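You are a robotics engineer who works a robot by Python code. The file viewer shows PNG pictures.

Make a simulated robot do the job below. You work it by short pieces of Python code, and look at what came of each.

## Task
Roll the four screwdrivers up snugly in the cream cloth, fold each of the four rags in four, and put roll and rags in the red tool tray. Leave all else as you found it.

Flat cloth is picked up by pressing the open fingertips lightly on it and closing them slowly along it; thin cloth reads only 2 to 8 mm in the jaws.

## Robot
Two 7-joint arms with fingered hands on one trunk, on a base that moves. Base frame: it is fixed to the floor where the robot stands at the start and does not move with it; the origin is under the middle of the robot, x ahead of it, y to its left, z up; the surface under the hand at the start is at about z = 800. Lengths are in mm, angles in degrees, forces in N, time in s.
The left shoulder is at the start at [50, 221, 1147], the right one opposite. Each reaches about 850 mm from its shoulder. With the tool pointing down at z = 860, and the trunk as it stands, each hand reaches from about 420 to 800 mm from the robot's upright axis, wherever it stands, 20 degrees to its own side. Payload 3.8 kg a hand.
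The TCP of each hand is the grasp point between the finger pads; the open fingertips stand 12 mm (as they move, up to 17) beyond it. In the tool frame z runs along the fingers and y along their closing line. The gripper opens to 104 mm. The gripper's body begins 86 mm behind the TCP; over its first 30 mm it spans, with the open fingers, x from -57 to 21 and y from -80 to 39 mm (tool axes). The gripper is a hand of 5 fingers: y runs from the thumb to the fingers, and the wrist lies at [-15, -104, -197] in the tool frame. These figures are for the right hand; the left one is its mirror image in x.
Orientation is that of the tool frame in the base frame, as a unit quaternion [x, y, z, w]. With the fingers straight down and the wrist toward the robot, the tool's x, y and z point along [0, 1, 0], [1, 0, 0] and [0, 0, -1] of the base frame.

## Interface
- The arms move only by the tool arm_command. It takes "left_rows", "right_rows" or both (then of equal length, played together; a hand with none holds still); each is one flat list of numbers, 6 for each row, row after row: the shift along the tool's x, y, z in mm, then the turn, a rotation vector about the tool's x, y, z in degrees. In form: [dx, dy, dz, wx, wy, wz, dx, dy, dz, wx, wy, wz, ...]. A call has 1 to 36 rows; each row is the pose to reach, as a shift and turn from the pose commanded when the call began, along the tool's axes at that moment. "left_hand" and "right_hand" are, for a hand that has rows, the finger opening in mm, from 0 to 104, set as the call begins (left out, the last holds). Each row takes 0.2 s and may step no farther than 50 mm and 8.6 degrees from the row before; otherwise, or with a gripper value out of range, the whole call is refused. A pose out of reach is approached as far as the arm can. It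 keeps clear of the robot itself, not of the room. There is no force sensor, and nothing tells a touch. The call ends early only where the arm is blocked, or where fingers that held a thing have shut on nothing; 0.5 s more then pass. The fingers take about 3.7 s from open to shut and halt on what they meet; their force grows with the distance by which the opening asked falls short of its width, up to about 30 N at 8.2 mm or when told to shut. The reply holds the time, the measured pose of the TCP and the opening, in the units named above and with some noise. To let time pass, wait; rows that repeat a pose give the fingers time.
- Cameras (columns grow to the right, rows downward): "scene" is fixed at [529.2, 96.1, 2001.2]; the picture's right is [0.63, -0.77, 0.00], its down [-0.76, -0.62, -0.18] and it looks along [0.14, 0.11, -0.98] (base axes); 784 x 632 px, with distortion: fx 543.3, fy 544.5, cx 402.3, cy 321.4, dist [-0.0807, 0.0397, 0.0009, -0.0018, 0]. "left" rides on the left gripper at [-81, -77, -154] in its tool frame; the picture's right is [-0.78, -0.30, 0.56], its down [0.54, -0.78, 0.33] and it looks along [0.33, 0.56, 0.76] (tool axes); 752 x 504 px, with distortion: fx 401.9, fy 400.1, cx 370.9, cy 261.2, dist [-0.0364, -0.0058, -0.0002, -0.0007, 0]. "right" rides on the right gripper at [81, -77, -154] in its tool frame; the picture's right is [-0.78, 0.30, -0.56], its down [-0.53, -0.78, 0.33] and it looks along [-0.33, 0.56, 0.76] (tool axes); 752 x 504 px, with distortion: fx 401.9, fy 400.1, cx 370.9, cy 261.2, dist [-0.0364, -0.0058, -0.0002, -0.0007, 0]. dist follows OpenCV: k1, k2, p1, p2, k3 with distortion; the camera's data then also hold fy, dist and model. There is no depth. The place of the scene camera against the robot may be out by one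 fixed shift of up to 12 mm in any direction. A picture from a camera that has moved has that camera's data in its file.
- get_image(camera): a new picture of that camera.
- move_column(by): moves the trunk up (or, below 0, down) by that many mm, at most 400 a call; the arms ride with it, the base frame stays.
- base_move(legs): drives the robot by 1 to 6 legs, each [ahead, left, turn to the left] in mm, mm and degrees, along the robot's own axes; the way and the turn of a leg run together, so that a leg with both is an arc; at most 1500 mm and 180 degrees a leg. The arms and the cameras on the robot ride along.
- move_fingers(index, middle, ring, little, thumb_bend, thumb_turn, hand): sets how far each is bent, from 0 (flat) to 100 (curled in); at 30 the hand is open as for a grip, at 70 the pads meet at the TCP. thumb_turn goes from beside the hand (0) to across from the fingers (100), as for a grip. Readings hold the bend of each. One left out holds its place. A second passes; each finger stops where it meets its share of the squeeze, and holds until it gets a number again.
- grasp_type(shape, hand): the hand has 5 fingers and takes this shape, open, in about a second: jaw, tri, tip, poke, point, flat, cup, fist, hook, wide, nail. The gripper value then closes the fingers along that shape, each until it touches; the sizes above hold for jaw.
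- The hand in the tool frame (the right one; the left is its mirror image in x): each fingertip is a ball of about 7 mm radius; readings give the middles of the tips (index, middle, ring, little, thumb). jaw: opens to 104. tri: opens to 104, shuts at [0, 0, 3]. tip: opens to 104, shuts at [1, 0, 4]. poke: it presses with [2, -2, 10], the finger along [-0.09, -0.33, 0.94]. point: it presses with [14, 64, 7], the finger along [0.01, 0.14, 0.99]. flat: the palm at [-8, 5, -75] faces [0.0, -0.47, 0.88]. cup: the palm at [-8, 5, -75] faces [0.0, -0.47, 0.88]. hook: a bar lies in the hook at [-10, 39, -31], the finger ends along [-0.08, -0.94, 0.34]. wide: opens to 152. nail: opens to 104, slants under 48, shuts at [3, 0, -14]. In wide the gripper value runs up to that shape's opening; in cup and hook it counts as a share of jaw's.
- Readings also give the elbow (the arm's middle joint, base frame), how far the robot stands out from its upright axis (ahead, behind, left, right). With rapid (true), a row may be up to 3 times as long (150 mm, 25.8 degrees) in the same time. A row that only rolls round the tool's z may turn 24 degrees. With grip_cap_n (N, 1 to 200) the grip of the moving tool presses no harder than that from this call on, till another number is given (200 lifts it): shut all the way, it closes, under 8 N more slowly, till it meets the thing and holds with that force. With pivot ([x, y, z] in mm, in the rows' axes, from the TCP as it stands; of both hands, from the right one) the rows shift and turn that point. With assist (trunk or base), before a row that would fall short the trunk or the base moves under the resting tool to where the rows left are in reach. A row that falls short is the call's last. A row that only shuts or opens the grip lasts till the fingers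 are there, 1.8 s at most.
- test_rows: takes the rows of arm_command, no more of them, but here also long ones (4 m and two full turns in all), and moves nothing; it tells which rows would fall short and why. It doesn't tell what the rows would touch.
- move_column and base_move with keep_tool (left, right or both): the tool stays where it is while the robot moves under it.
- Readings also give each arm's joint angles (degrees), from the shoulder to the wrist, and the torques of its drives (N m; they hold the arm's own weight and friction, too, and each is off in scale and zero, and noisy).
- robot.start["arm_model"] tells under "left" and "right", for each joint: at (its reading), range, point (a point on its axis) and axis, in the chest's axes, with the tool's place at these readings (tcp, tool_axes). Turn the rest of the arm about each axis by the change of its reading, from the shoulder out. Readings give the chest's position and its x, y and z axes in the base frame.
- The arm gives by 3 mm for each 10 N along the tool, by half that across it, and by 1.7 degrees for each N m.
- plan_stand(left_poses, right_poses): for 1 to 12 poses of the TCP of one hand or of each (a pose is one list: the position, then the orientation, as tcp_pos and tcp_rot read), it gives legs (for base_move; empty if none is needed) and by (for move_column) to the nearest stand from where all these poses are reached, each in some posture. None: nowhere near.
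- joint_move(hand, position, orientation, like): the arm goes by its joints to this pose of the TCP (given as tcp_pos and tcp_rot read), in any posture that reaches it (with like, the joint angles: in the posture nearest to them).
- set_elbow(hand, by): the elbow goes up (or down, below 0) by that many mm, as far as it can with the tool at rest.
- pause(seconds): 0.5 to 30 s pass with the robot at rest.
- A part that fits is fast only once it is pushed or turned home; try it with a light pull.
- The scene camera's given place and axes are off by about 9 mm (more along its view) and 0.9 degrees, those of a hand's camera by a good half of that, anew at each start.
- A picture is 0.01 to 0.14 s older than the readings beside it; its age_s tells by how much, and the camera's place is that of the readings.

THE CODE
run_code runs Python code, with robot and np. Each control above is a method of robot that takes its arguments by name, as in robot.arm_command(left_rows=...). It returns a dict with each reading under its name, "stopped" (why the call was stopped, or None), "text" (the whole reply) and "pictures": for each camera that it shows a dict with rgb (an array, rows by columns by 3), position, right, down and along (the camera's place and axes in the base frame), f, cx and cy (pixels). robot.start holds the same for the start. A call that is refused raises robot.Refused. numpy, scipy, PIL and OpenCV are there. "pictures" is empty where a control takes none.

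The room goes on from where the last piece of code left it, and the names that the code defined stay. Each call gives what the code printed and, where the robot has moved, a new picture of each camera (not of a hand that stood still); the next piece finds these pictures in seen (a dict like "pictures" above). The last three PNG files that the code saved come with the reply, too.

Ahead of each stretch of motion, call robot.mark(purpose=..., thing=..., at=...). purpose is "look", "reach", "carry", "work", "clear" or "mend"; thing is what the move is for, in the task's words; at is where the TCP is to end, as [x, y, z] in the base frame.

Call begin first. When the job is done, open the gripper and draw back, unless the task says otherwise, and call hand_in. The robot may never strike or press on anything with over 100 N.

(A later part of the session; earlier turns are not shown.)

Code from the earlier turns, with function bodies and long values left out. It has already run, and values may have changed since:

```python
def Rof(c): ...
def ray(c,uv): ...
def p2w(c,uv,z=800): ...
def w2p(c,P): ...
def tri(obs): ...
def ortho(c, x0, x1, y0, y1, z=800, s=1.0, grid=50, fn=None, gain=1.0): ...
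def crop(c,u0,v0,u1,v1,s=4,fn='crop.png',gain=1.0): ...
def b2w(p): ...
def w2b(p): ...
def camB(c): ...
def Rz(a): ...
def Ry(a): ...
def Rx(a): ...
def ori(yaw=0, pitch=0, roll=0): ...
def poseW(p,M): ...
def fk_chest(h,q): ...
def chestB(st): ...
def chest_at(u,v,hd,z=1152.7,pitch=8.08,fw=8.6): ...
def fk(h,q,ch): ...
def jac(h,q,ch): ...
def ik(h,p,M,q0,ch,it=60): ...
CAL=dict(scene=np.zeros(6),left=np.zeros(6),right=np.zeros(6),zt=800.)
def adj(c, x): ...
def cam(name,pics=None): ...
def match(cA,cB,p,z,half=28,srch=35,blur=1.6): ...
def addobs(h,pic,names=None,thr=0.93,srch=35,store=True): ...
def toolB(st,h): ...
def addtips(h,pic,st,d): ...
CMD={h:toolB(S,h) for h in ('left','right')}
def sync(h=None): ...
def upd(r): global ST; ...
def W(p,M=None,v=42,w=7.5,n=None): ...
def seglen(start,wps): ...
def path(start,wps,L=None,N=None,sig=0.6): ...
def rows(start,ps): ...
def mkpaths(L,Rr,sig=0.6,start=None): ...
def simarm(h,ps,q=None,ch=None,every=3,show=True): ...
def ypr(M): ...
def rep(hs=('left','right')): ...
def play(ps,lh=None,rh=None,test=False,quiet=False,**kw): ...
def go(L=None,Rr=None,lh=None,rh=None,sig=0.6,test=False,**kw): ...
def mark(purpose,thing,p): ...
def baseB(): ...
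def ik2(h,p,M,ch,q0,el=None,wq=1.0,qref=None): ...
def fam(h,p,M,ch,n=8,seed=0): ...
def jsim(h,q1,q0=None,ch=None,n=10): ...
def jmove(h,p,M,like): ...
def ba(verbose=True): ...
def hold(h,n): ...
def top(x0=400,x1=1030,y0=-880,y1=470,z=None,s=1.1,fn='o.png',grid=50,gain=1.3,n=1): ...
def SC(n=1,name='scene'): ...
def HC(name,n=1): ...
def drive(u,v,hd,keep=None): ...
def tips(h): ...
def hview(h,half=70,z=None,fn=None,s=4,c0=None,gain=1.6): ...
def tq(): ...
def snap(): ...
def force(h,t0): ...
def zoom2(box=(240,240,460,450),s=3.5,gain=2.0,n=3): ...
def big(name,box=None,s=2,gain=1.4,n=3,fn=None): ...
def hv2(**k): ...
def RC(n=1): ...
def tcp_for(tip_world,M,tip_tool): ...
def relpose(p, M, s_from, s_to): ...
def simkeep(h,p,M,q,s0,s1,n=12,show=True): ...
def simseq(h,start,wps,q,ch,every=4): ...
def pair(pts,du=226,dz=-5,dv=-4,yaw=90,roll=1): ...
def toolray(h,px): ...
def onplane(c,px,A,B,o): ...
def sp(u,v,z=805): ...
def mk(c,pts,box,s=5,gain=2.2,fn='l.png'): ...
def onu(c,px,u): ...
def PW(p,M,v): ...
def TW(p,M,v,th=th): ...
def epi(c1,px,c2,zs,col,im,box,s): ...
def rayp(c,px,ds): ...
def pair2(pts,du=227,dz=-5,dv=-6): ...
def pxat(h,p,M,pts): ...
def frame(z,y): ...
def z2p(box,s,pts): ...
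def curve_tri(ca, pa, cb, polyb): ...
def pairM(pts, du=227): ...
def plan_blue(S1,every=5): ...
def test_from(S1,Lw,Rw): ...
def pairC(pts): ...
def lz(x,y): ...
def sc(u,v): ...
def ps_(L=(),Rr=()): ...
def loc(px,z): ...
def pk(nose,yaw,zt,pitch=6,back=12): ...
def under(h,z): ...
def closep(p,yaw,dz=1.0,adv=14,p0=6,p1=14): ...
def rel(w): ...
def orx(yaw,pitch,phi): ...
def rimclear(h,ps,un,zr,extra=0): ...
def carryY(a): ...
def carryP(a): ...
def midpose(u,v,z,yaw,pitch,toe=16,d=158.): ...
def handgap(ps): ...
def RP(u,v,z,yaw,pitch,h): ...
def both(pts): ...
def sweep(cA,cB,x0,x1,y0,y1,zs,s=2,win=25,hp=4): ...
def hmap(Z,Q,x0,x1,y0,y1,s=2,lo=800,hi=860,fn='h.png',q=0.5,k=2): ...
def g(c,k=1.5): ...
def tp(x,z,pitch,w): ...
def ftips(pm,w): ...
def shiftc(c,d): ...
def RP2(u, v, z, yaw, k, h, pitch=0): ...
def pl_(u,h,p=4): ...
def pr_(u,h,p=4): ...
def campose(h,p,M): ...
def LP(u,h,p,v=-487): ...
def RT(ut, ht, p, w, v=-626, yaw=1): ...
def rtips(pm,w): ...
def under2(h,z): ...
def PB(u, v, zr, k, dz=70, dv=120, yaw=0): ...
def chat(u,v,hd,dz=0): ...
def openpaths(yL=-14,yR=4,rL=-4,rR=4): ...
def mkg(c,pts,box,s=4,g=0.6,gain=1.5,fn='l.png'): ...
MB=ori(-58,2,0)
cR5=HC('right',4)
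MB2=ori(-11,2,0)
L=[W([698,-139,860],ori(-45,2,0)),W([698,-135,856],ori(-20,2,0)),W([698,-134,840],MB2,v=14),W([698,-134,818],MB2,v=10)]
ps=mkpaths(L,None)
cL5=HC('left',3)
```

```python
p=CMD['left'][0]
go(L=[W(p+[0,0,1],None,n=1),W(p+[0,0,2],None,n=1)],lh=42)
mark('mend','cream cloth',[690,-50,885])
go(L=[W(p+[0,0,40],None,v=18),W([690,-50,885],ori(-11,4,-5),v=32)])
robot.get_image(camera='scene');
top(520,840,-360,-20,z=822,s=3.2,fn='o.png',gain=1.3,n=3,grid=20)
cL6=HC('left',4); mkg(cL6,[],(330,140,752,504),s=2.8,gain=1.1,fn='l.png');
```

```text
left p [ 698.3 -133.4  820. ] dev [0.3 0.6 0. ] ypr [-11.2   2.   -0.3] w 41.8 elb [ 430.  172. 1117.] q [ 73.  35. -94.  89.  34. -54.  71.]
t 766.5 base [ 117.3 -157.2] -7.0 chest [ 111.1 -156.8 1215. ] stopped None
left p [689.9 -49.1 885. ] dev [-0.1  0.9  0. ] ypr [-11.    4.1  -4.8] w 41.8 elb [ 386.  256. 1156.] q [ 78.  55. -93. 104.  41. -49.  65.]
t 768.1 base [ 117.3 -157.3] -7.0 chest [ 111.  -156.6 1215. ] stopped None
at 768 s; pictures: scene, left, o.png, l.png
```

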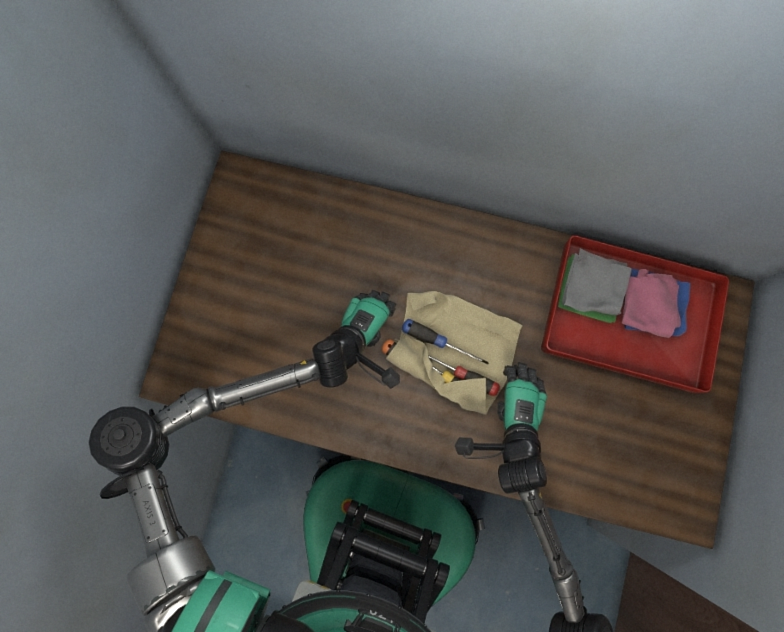

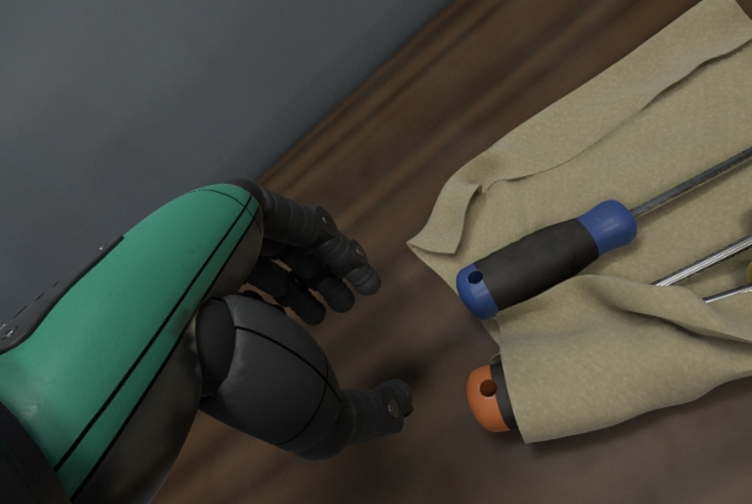

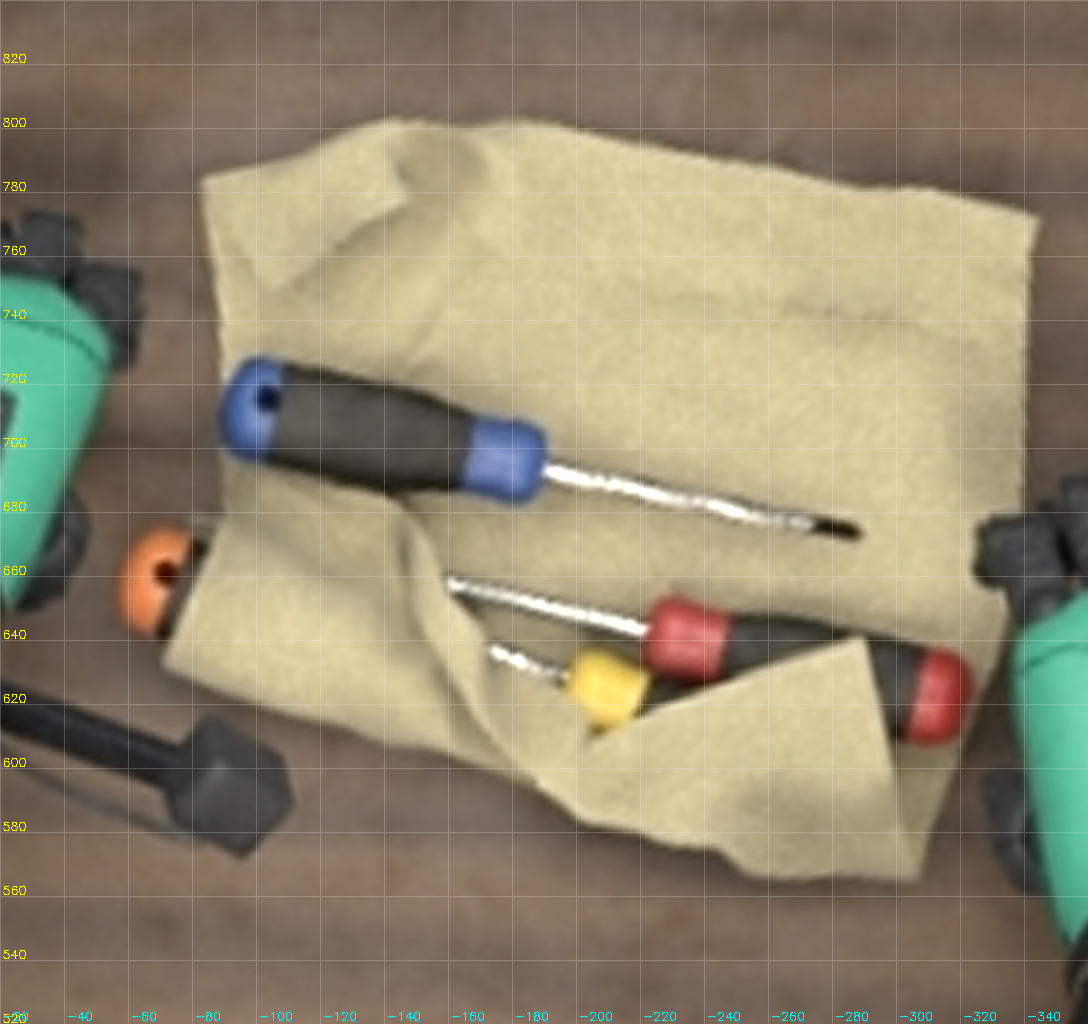

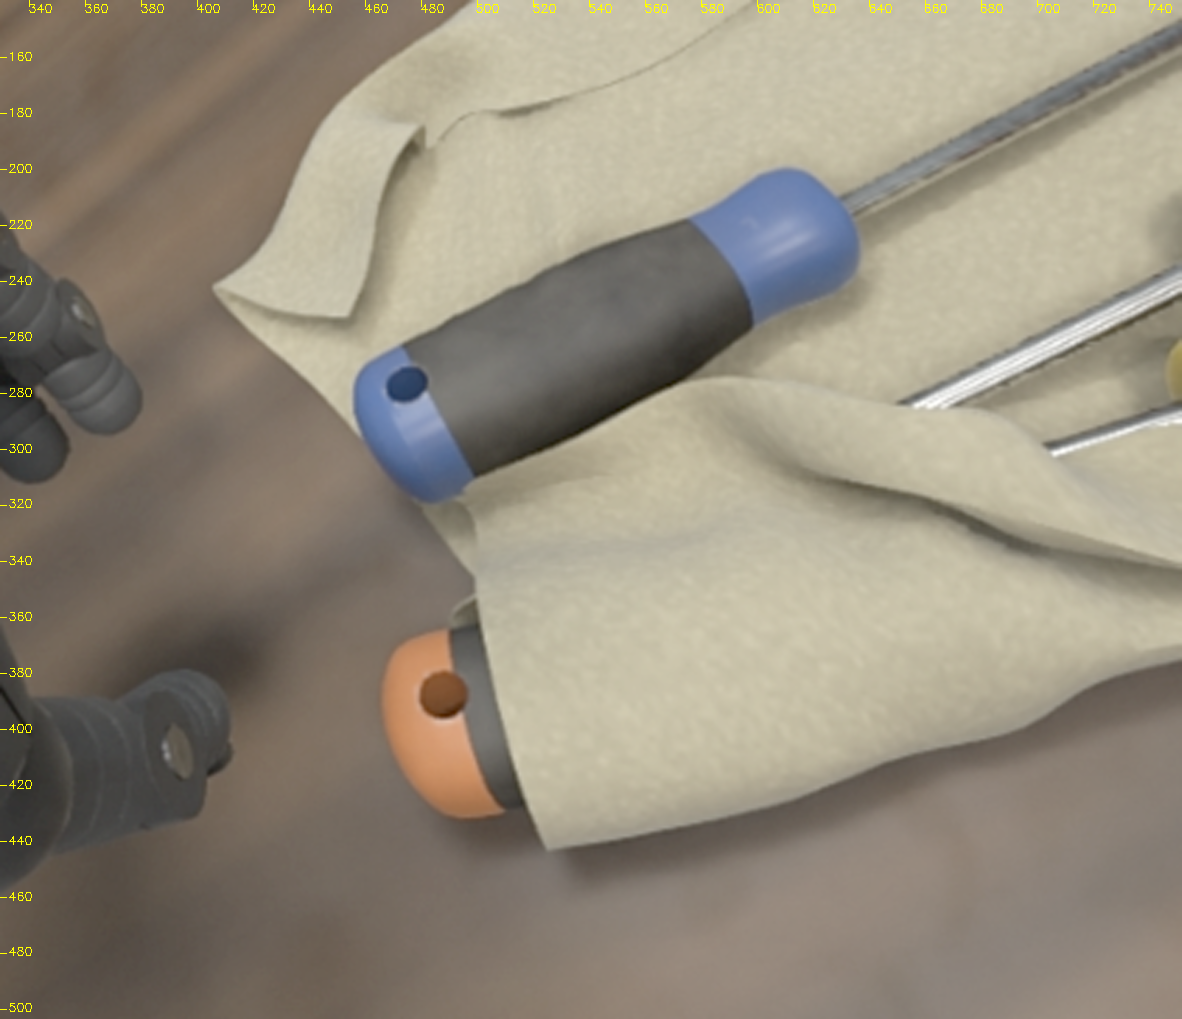

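```python
cRa=HC('right',5); cLa=cL6
L=[W([680,-78,880],ori(-11,4,-5))]
Rr=[W([615,-296,878],ori(8,8,4))]
ps=mkpaths(L,Rr); print(handgap(ps)); play(ps,lh=36,rh=40)
cLb=HC('left',5); cRb=HC('right',5)
zs=np.arange(796,856,1.0)
Z,Q=sweep(cLa,cLb,590,730,-220,-50,zs,s=3,win=25); hmap(Z,Q,590,730,-220,-50,s=3,lo=800,hi=850,fn='h.png',q=0.35); ZL,QL=Z,Q
Z,Q=sweep(cRa,cRb,540,680,-340,-170,zs,s=3,win=25); hmap(Z,Q,540,680,-340,-170,s=3,lo=795,hi=845,fn='h2.png',q=0.35); ZR,QR=Z,Q
def prof(Z,Q,x1,y1,s,us,vs,q=0.35):
    print('    ',*[f'{v:5.0f}' for v in vs])
    for u in us: print(u,*[f'{Z[int((x1-u)*s),int((y1-v)*s)]:5.0f}' if Q[int((x1-u)*s),int((y1-v)*s)]>q else '    .' for v in vs])
prof(ZL,QL,730,-50,3,range(705,600,-5),range(-80,-200,-10))
prof(ZR,QR,680,-170,3,range(650,550,-5),range(-210,-320,-10))
```

```text
[118. 103.  93.]
left p [680.1 -78.  880.1] dev [ 0.1 -0.   0.1] ypr [-10.9   4.   -4.7] w 36.5 elb [ 396.  242. 1148.] q [ 76.  52. -92. 105.  38. -52.  69.]
right p [ 615.7 -295.8  878.5] dev [0.7 0.2 0.5] ypr [8.3 8.1 3.8] w 39.0 elb [ 229. -529.  982.] q [ 28.  31. -39. 111.  20. -67.  33.]
t 769.2 base [ 117.3 -157.2] -7.0 chest [ 111.1 -157.  1215. ] stopped None
       -80   -90  -100  -110  -120  -130  -140  -150  -160  -170  -180  -190
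705   801   824   835   834   840   835   832   826   819   823   814   796
700   809   820   833   807   799   796   839   833   826   824   819   823
695   808   803   832   818   797   804   801   796   827   827   806   823
690   806   803   805   829   801   804   813   808   826   823   809   823
685   801   806   807   814   809   806   824   820   801   800   809   831
680   813     .   809   808   819   815   835   832   808   824   806   802
675     .     .   812   809   830   850   846   844     .   802   803   804
670   825   822   821   847   810   809   832   828     .   804   803   805
665   829   825   826   819   811   810   814   829     .   804   803   806
660   831   830   828   825   815   813   815   832   835   805   796   796
655   833   832   830   829   826   817   816   833   836   813   800   801
650   834   834   832   830   829   824   819   831     .   814   806   800
645   834   834   833   832   831   828   821   835     .   823   809   803
640   834   834   833   832   832   829   825   836   837   836   819   798
635   835   833   832   832   833   830   828   838   839   831   825   810
630   826   831   831   831   831   831   830   836   837   852   840   800
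625   837   829   829   828   829   830   831   829   832   855   819   814
620   840   849   828   796   826   828   830   829   836   831   837     .
615   853   855   855   796   796   823   826   828   836   833     .     .
610   846   855   826   803   796   826   822   797   824     .     .     .
605     .   855   855   804   827   839   803   805   796     .     .     .
      -210  -220  -230  -240  -250  -260  -270  -280  -290  -300  -310
650   813   816   819   818   813   814   817   814   818   817   820
645   813   823   825   821   822   822   801   797   818   817   817
640   818   831   829   827   827   810   810   807   823   821   821
635   820   834   830   831   828   831   834   819   831   828   826
630   821   796   828   803   832   834   826   838   836   835   832
625   821   797   819   809   840   828   831   844   837   839   838
620   827   803   830   843   846   834   838   846   839   841   841
615   830   814   839   847   838   841   847   849   847   845   843
610   839   821   826   835   841   850   846   849   845   848     .
605   841   845   835   843   851   847   848   850   852   843     .
600   848   836   845   853   846   846   850   851   852   832   816
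595   836   842   855   846   848   849   849   854   853   837   821
590   845   843   844   846   848   849   852   855   853   838   824
585   839   844   846   848   848   850   851   852   853   828   825
580   817   845   846   845   847   849   851   852   852   829   825
575   839   807   821   844   841   847   849   849   844   831   825
570   816   802   842   840   840   841   842   843   842   833     .
565   837   823   817   818   836   805   801   808   842   835     .
560     .   818   839   823   823   814   808   836   799     .     .
555     .     .   820   816   821   819   820   820   812   811   837
at 769 s; pictures: scene, right, left, h.png, h2.png
```

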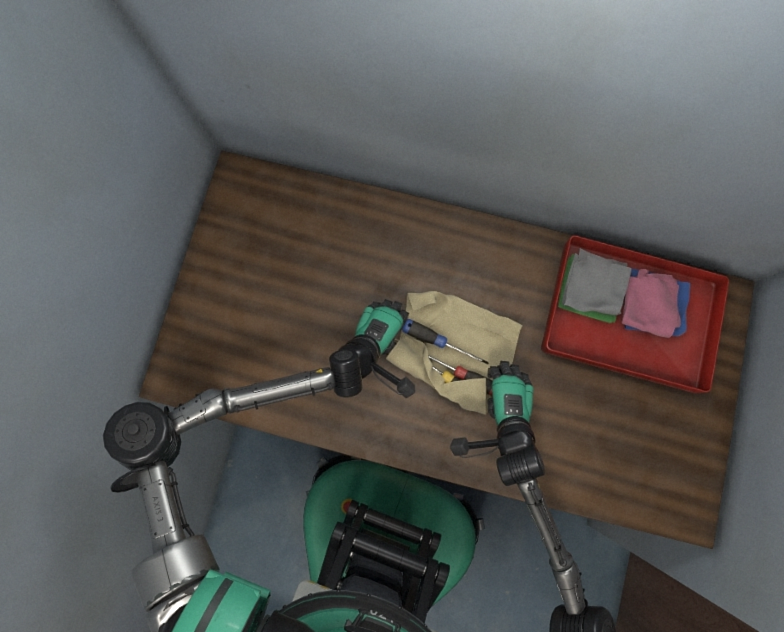

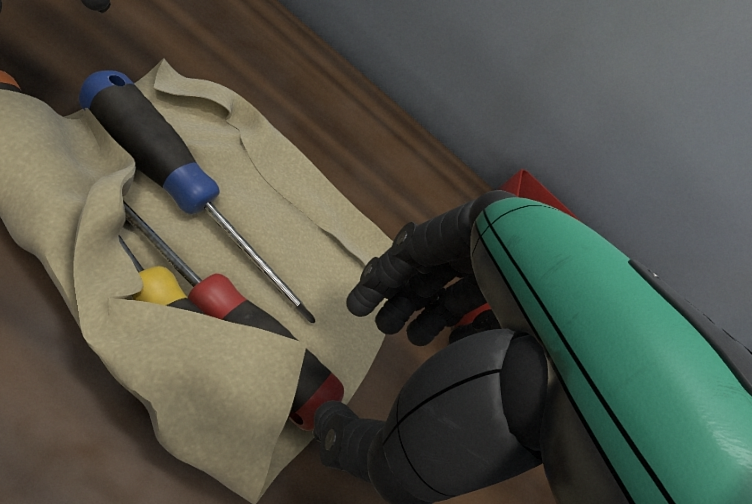

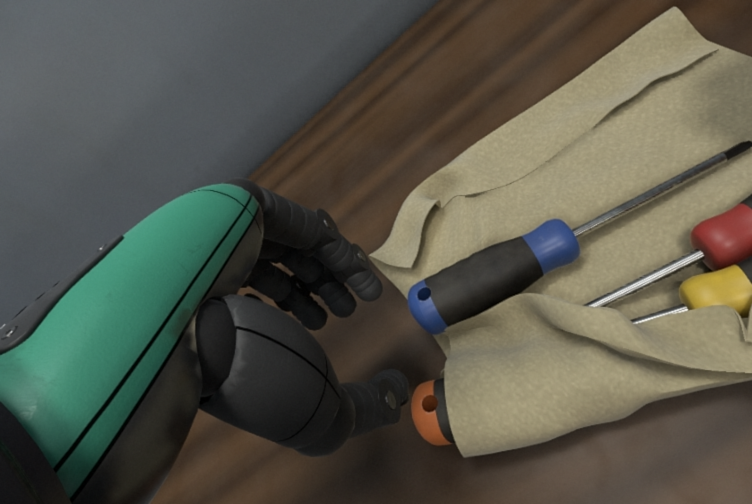

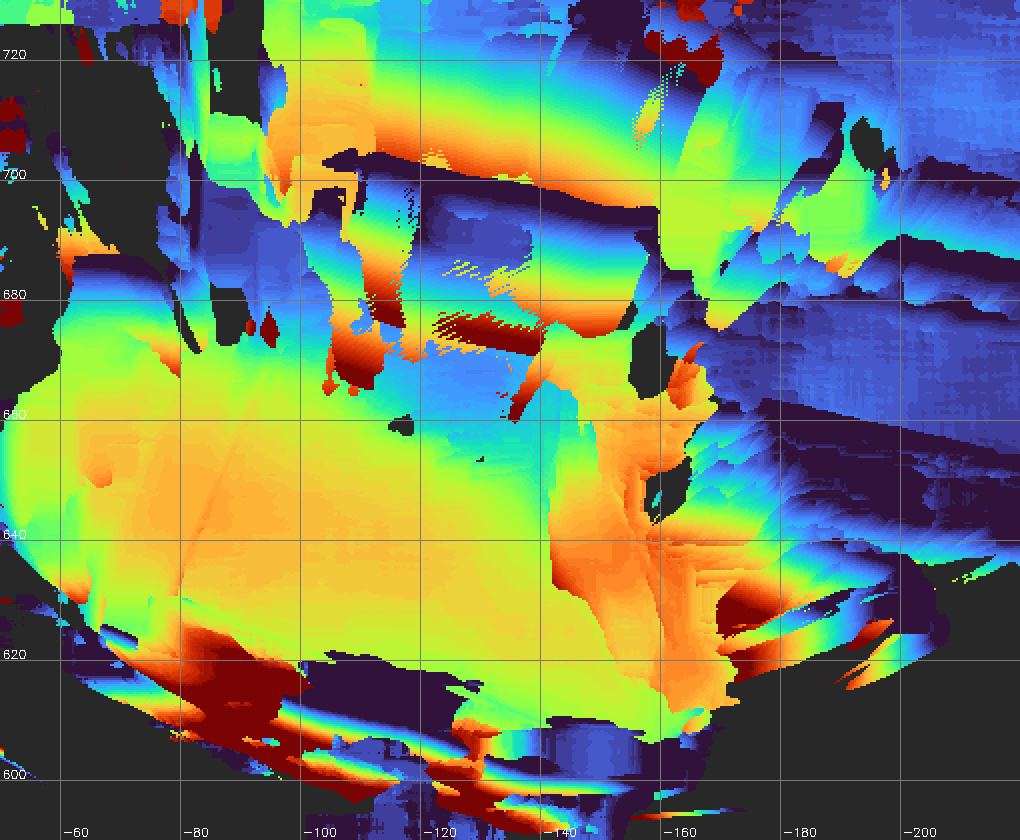

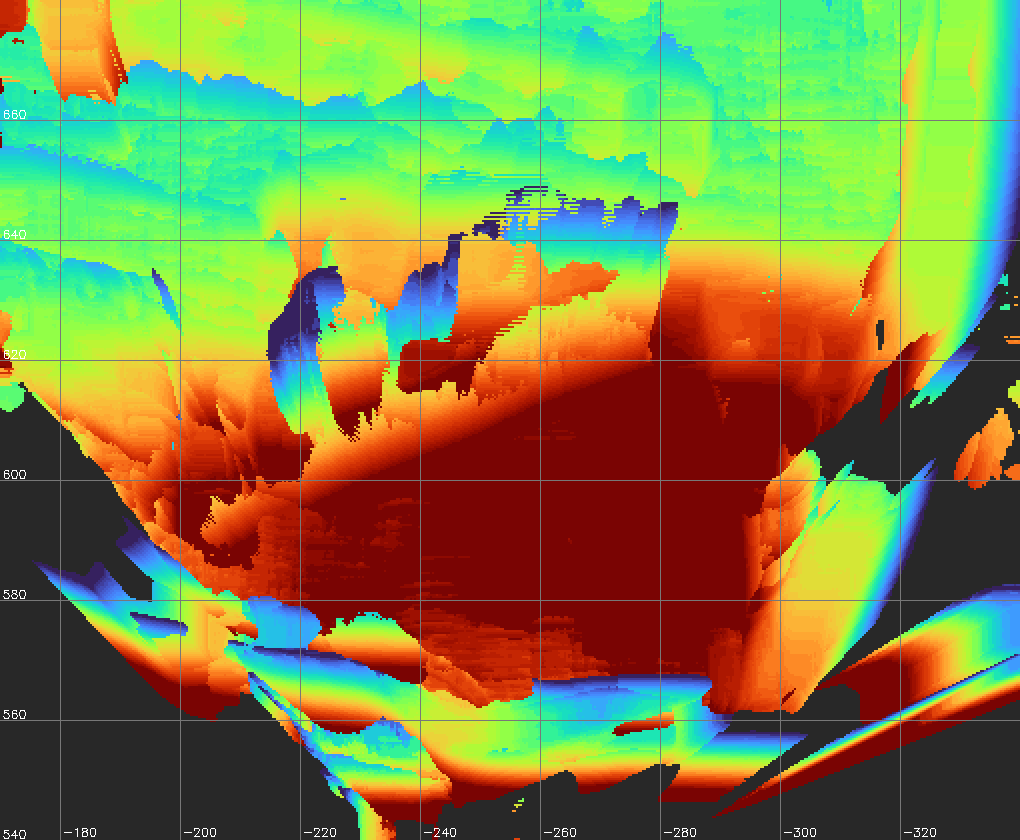

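```python
c0=cam('scene',robot.start['pictures'])
ortho(c0,400,1030,-500,470,z=CAL['zt'],s=1.3,grid=50,fn='o0.png',gain=1.3);
```

```text
at 769 s; pictures: o0.png
```

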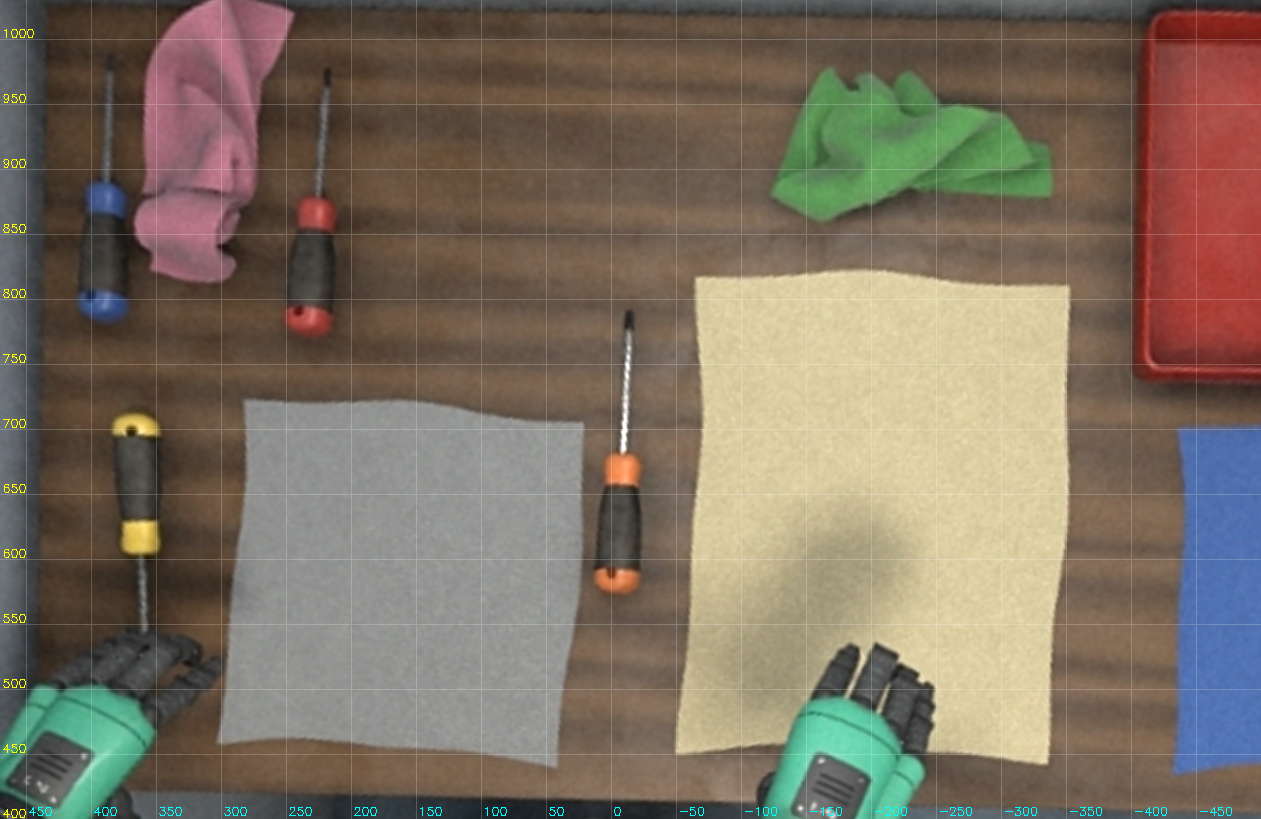

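```python
cLb=HC('left',10); cRb=HC('right',10)
mkg(cLb,[],(400,260,600,420),s=6,g=0.9,gain=1.6,fn='l.png'); mkg(cRb,[],(0,60,200,320),s=4.5,g=0.9,gain=1.7,fn='r.png');
```

```text
at 769 s; pictures: l.png, r.png
```

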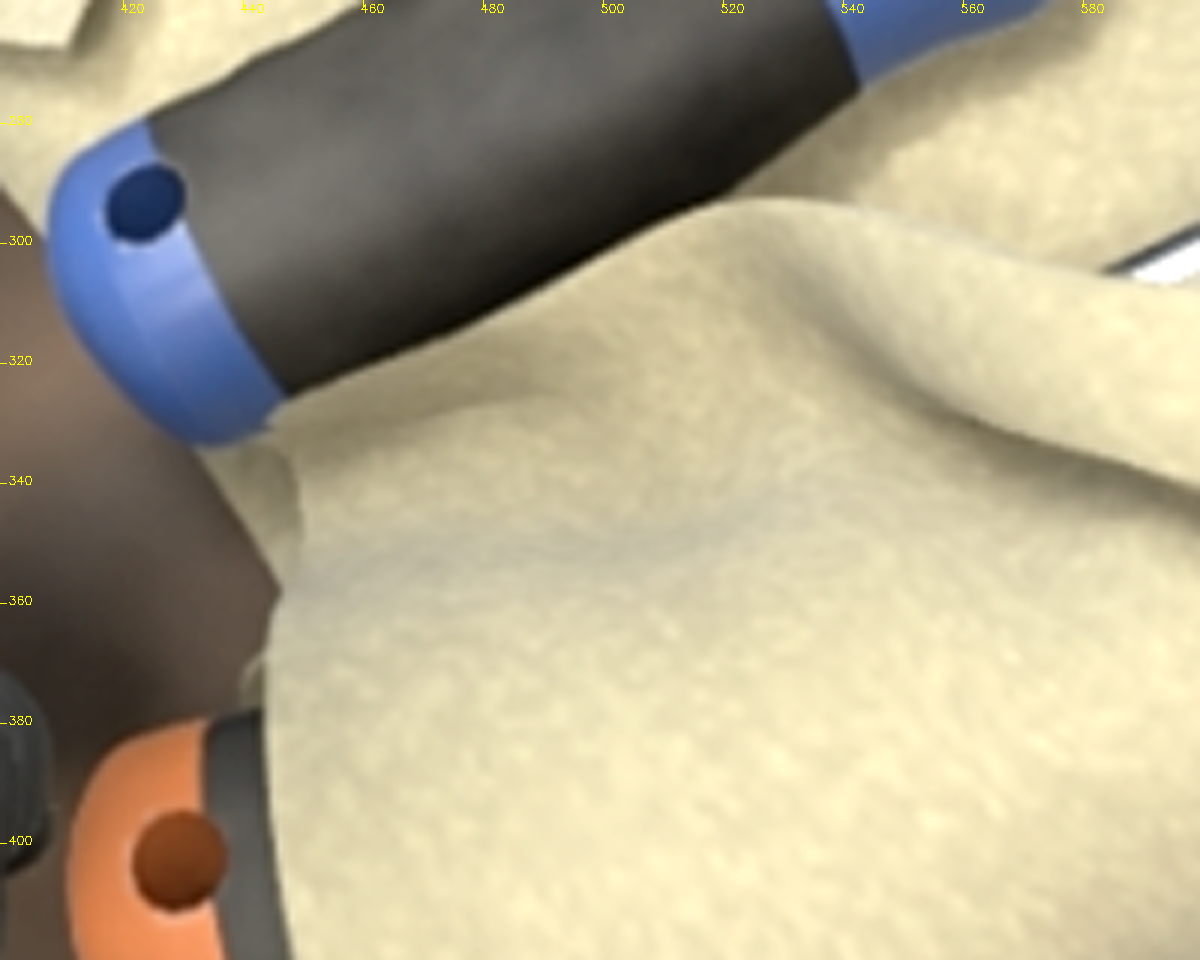

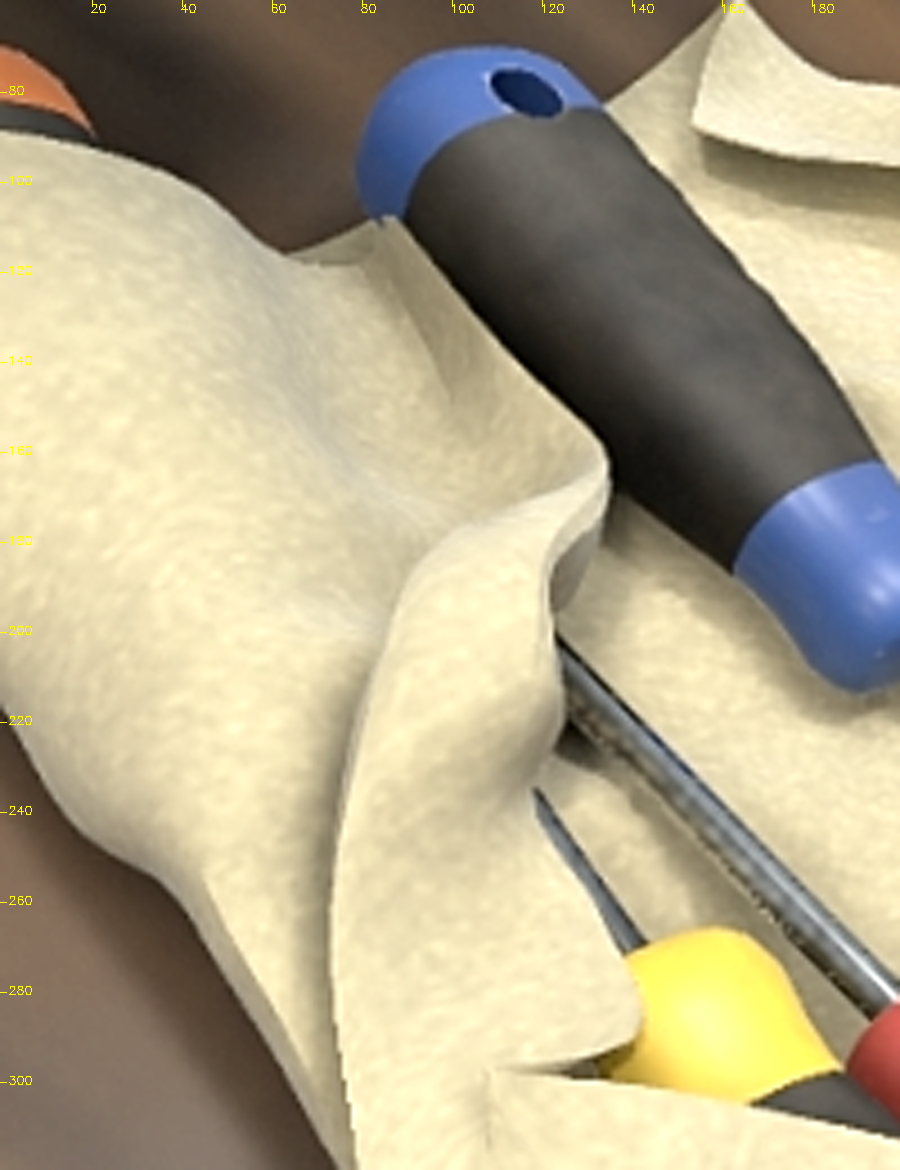

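```python
MR=ori(4,1,2)
mark('mend','cream cloth',[608,-268,840])
go(Rr=[W([609,-272,860],MR,v=20),W([608,-268,848],MR,v=10)],rh=40)
t0=snap()
go(Rr=[W([608,-268,840],MR,v=5)])
print(force('right',t0),tips('right').round())
cR=HC('right',4); mkg(cR,[],(100,200,460,504),s=3,gain=1.2,g=0.8,fn='r.png');
```

```text
right p [ 608.5 -267.7  848.6] dev [0.5 0.3 0.6] ypr [4.3 1.2 1.9] w 41.2 elb [ 249. -495.  972.] q [ 30.  23. -43. 106.  14. -75.  37.]
t 770.5 base [ 117.3 -157.3] -7.0 chest [ 111.1 -156.8 1215. ] stopped None
right p [ 609.  -268.   840.6] dev [1.  0.  0.6] ypr [4.3 1.2 1.9] w 41.2 elb [ 246. -495.  971.] q [ 29.  23. -44. 105.  14. -73.  37.]
t 771.4 base [ 117.3 -157.3] -7.0 chest [ 111.1 -156.8 1215. ] stopped None
[ 0.6  0.1 -0.7] [[ 635. -260.  838.]
 [ 636. -276.  837.]
 [ 640. -293.  840.]
 [ 641. -308.  852.]
 [ 582. -270.  838.]]
at 771 s; pictures: scene, right, r.png
```

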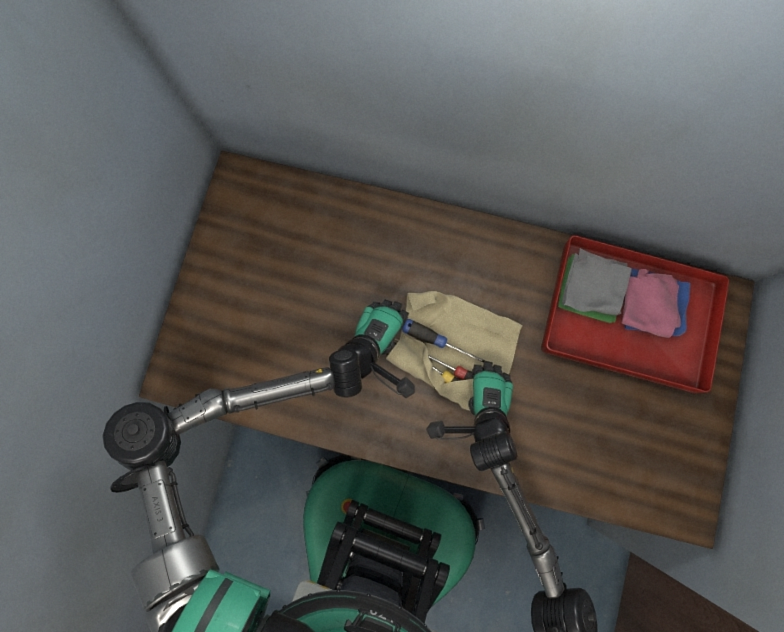

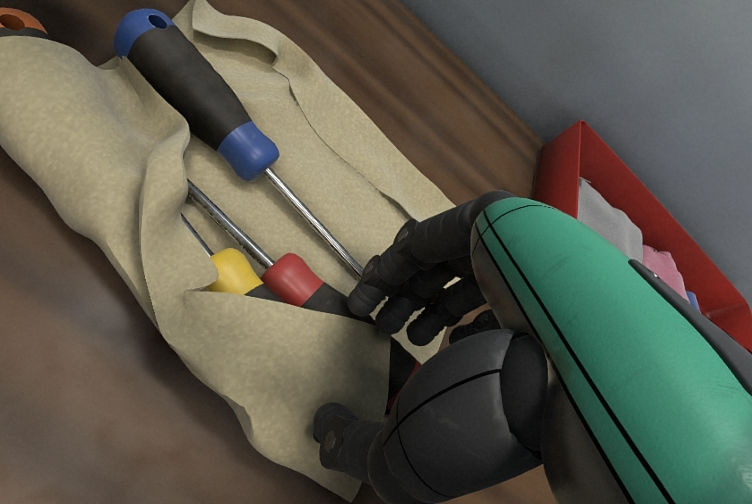

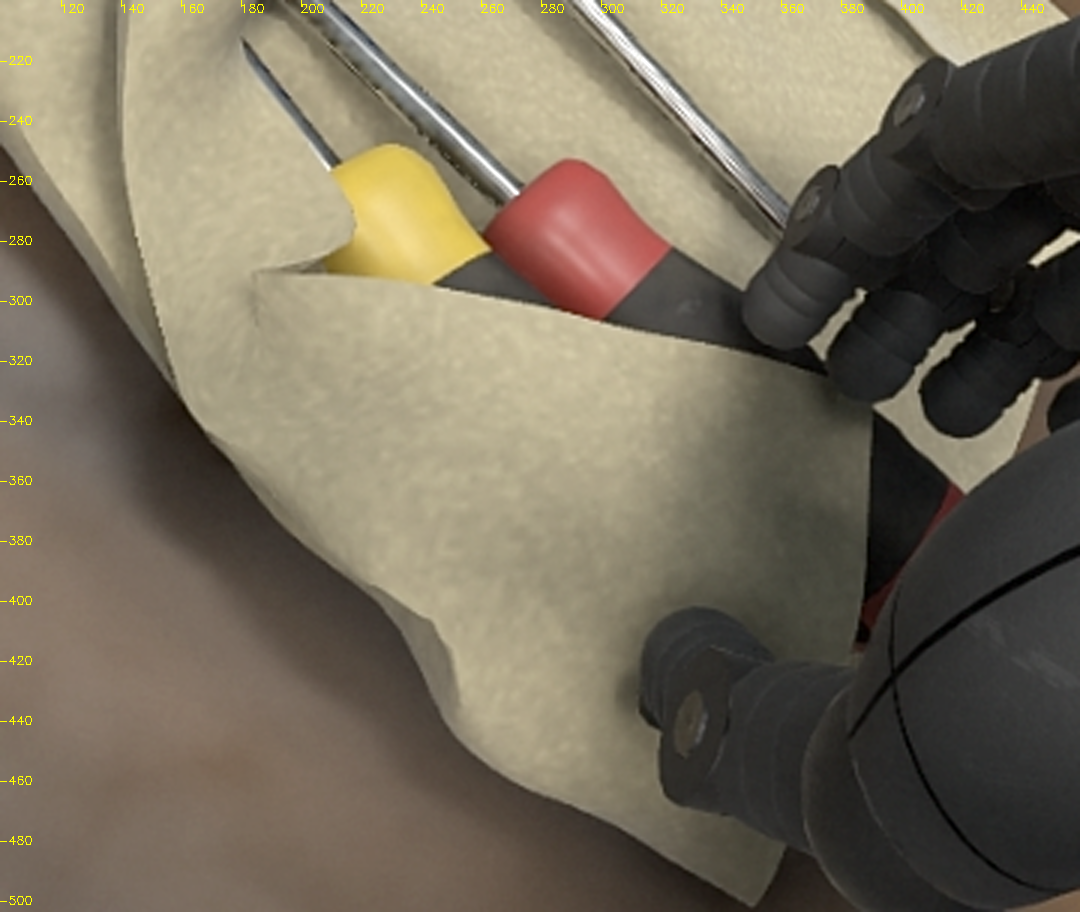

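```python
go(Rr=[W([607,-268,836],MR,v=4)])
print(force('right',t0),tips('right').round())
cR=HC('right',4); mkg(cR,[],(200,240,460,504),s=3,gain=1.2,g=0.7,fn='r.png');
```

```text
right p [ 608.1 -267.6  838.3] dev [1.1 0.4 2.3] ypr [4.2 1.5 1.8] w 41.2 elb [ 245. -494.  970.] q [ 29.  24. -44. 105.  13. -73.  37.]
t 772.4 base [ 117.3 -157.3] -7.0 chest [ 110.9 -156.8 1215. ] stopped None
[ 2.2 -0.5  2.1] [[ 635. -259.  836.]
 [ 635. -276.  835.]
 [ 639. -293.  838.]
 [ 640. -308.  850.]
 [ 581. -270.  836.]]
at 772 s; pictures: scene, r.png
```

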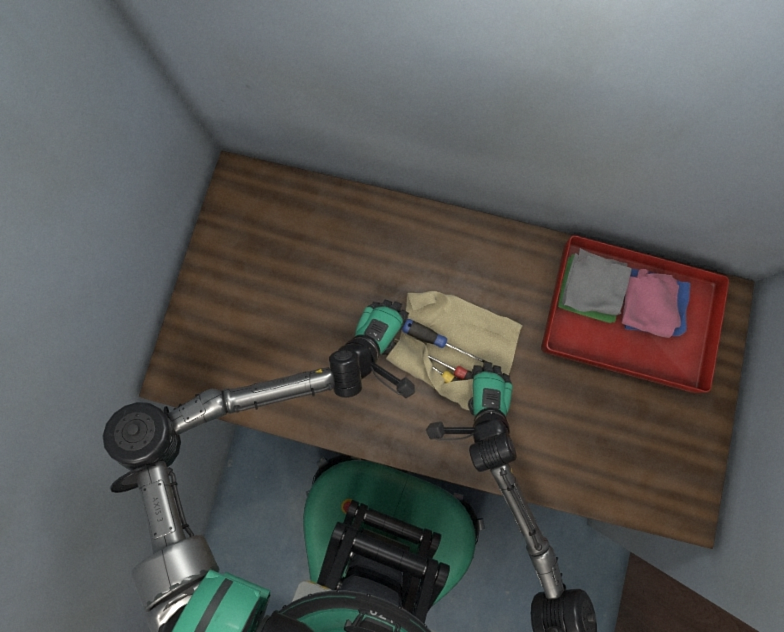

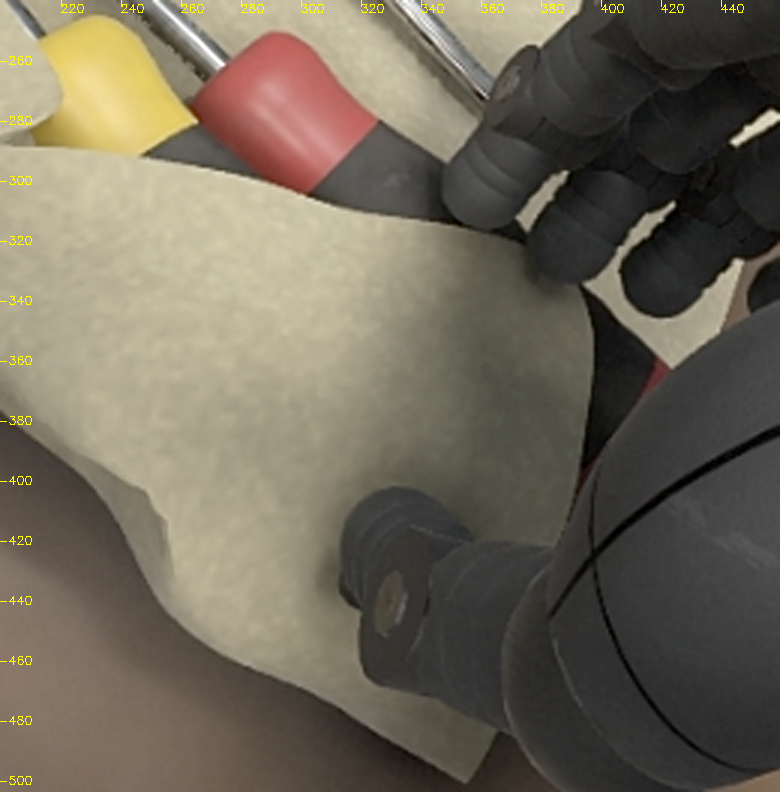

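```python
go(Rr=[W([607,-268,838],MR,n=1),W([607,-268,840],MR,n=2),W([608,-268,839],MR,n=2),W([608,-268,837],MR,n=2),W([608,-268,837],MR,n=1)],rh=0,grip_cap_n=22,sig=0.3)
print(force('right',t0),tips('right').round())
cR=HC('right',4); mkg(cR,[],(100,200,460,504),s=3,gain=1.2,g=0.7,fn='r.png');
```

```text
right p [ 608.2 -267.5  840.4] dev [0.2 0.5 3.4] ypr [4.4 1.4 1.9] w 0.0 elb [ 246. -495.  970.] q [ 29.  23. -44. 105.  14. -73.  37.]
t 774.5 base [ 117.2 -157.3] -7.0 chest [ 110.1 -156.9 1215. ] stopped None
[1.5 0.1 4.2] [[ 612. -261.  836.]
 [ 612. -279.  836.]
 [ 611. -295.  838.]
 [ 612. -310.  851.]
 [ 598. -269.  836.]]
at 775 s; pictures: scene, right, r.png
```

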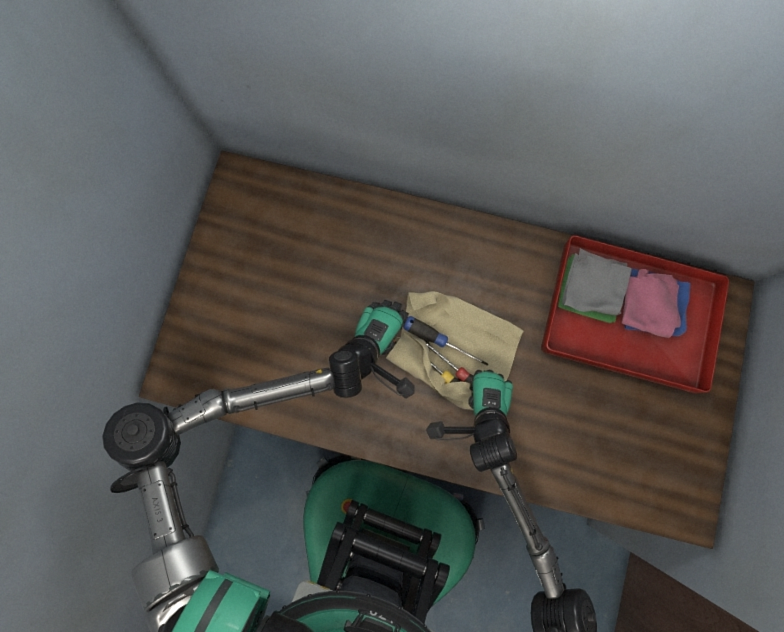

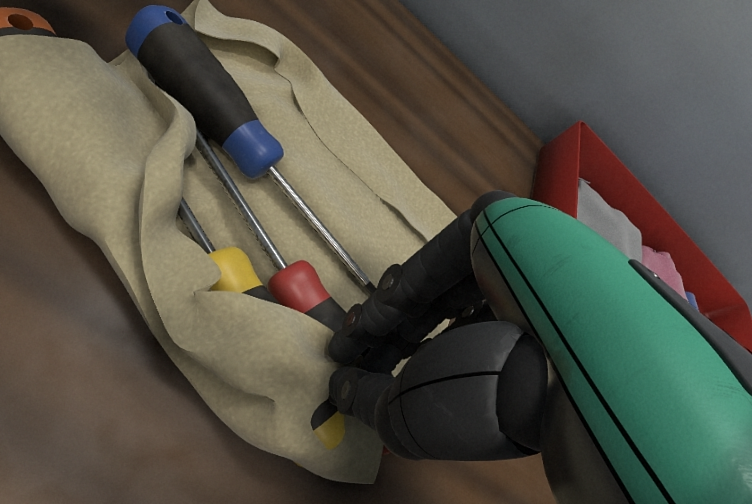

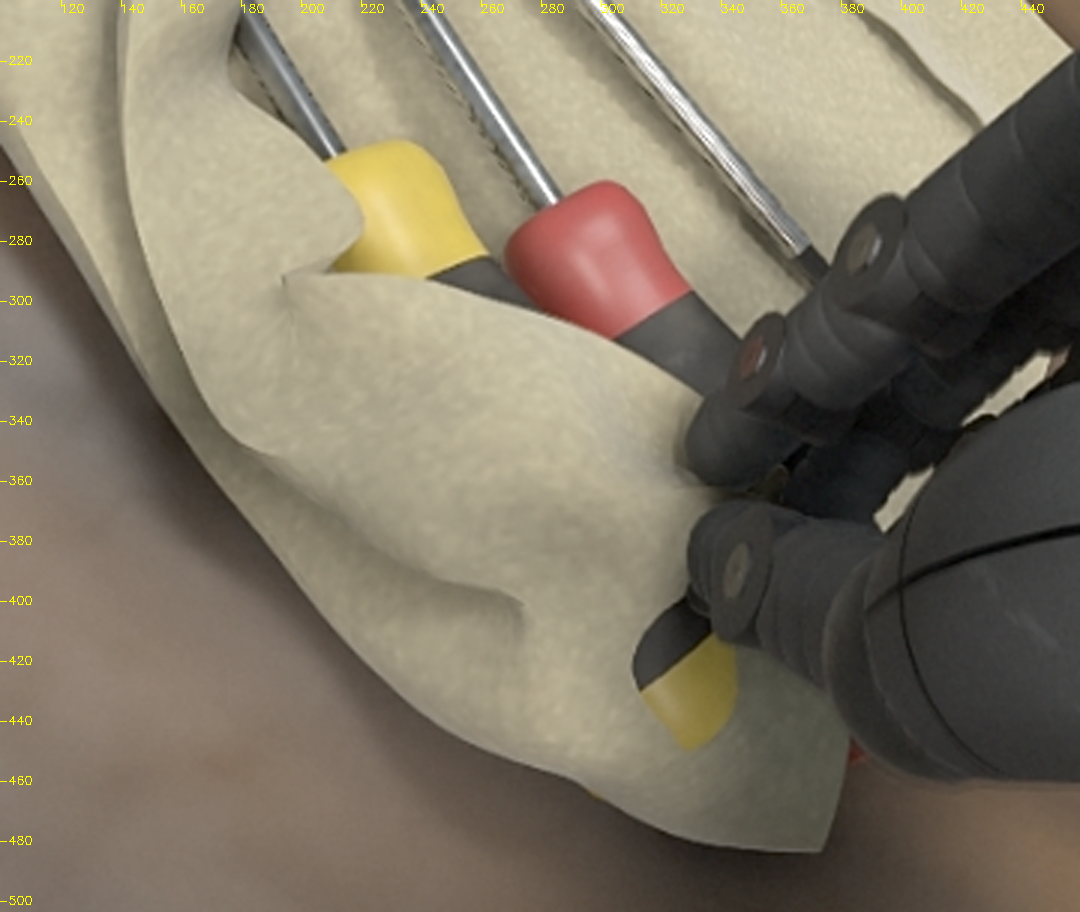

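```python
go(Rr=[W([606,-268,850],MR,v=10),W([598,-268,866],ori(4,4,2),v=14)])
cR=HC('right',3); mkg(cR,[],(0,100,460,504),s=2.4,gain=1.2,g=0.7,fn='r.png');
top(520,840,-360,-20,z=822,s=3,fn='o.png',gain=1.3,n=3,grid=20);
```

```text
right p [ 598.3 -266.9  866.5] dev [0.3 1.1 0.5] ypr [3.8 3.9 1.9] w 0.0 elb [ 238. -501.  970.] q [ 28.  25. -43. 111.  12. -76.  39.]
t 776.9 base [ 117.3 -157.3] -7.0 chest [ 111.  -156.8 1214.9] stopped None
at 777 s; pictures: scene, right, r.png, o.png
```

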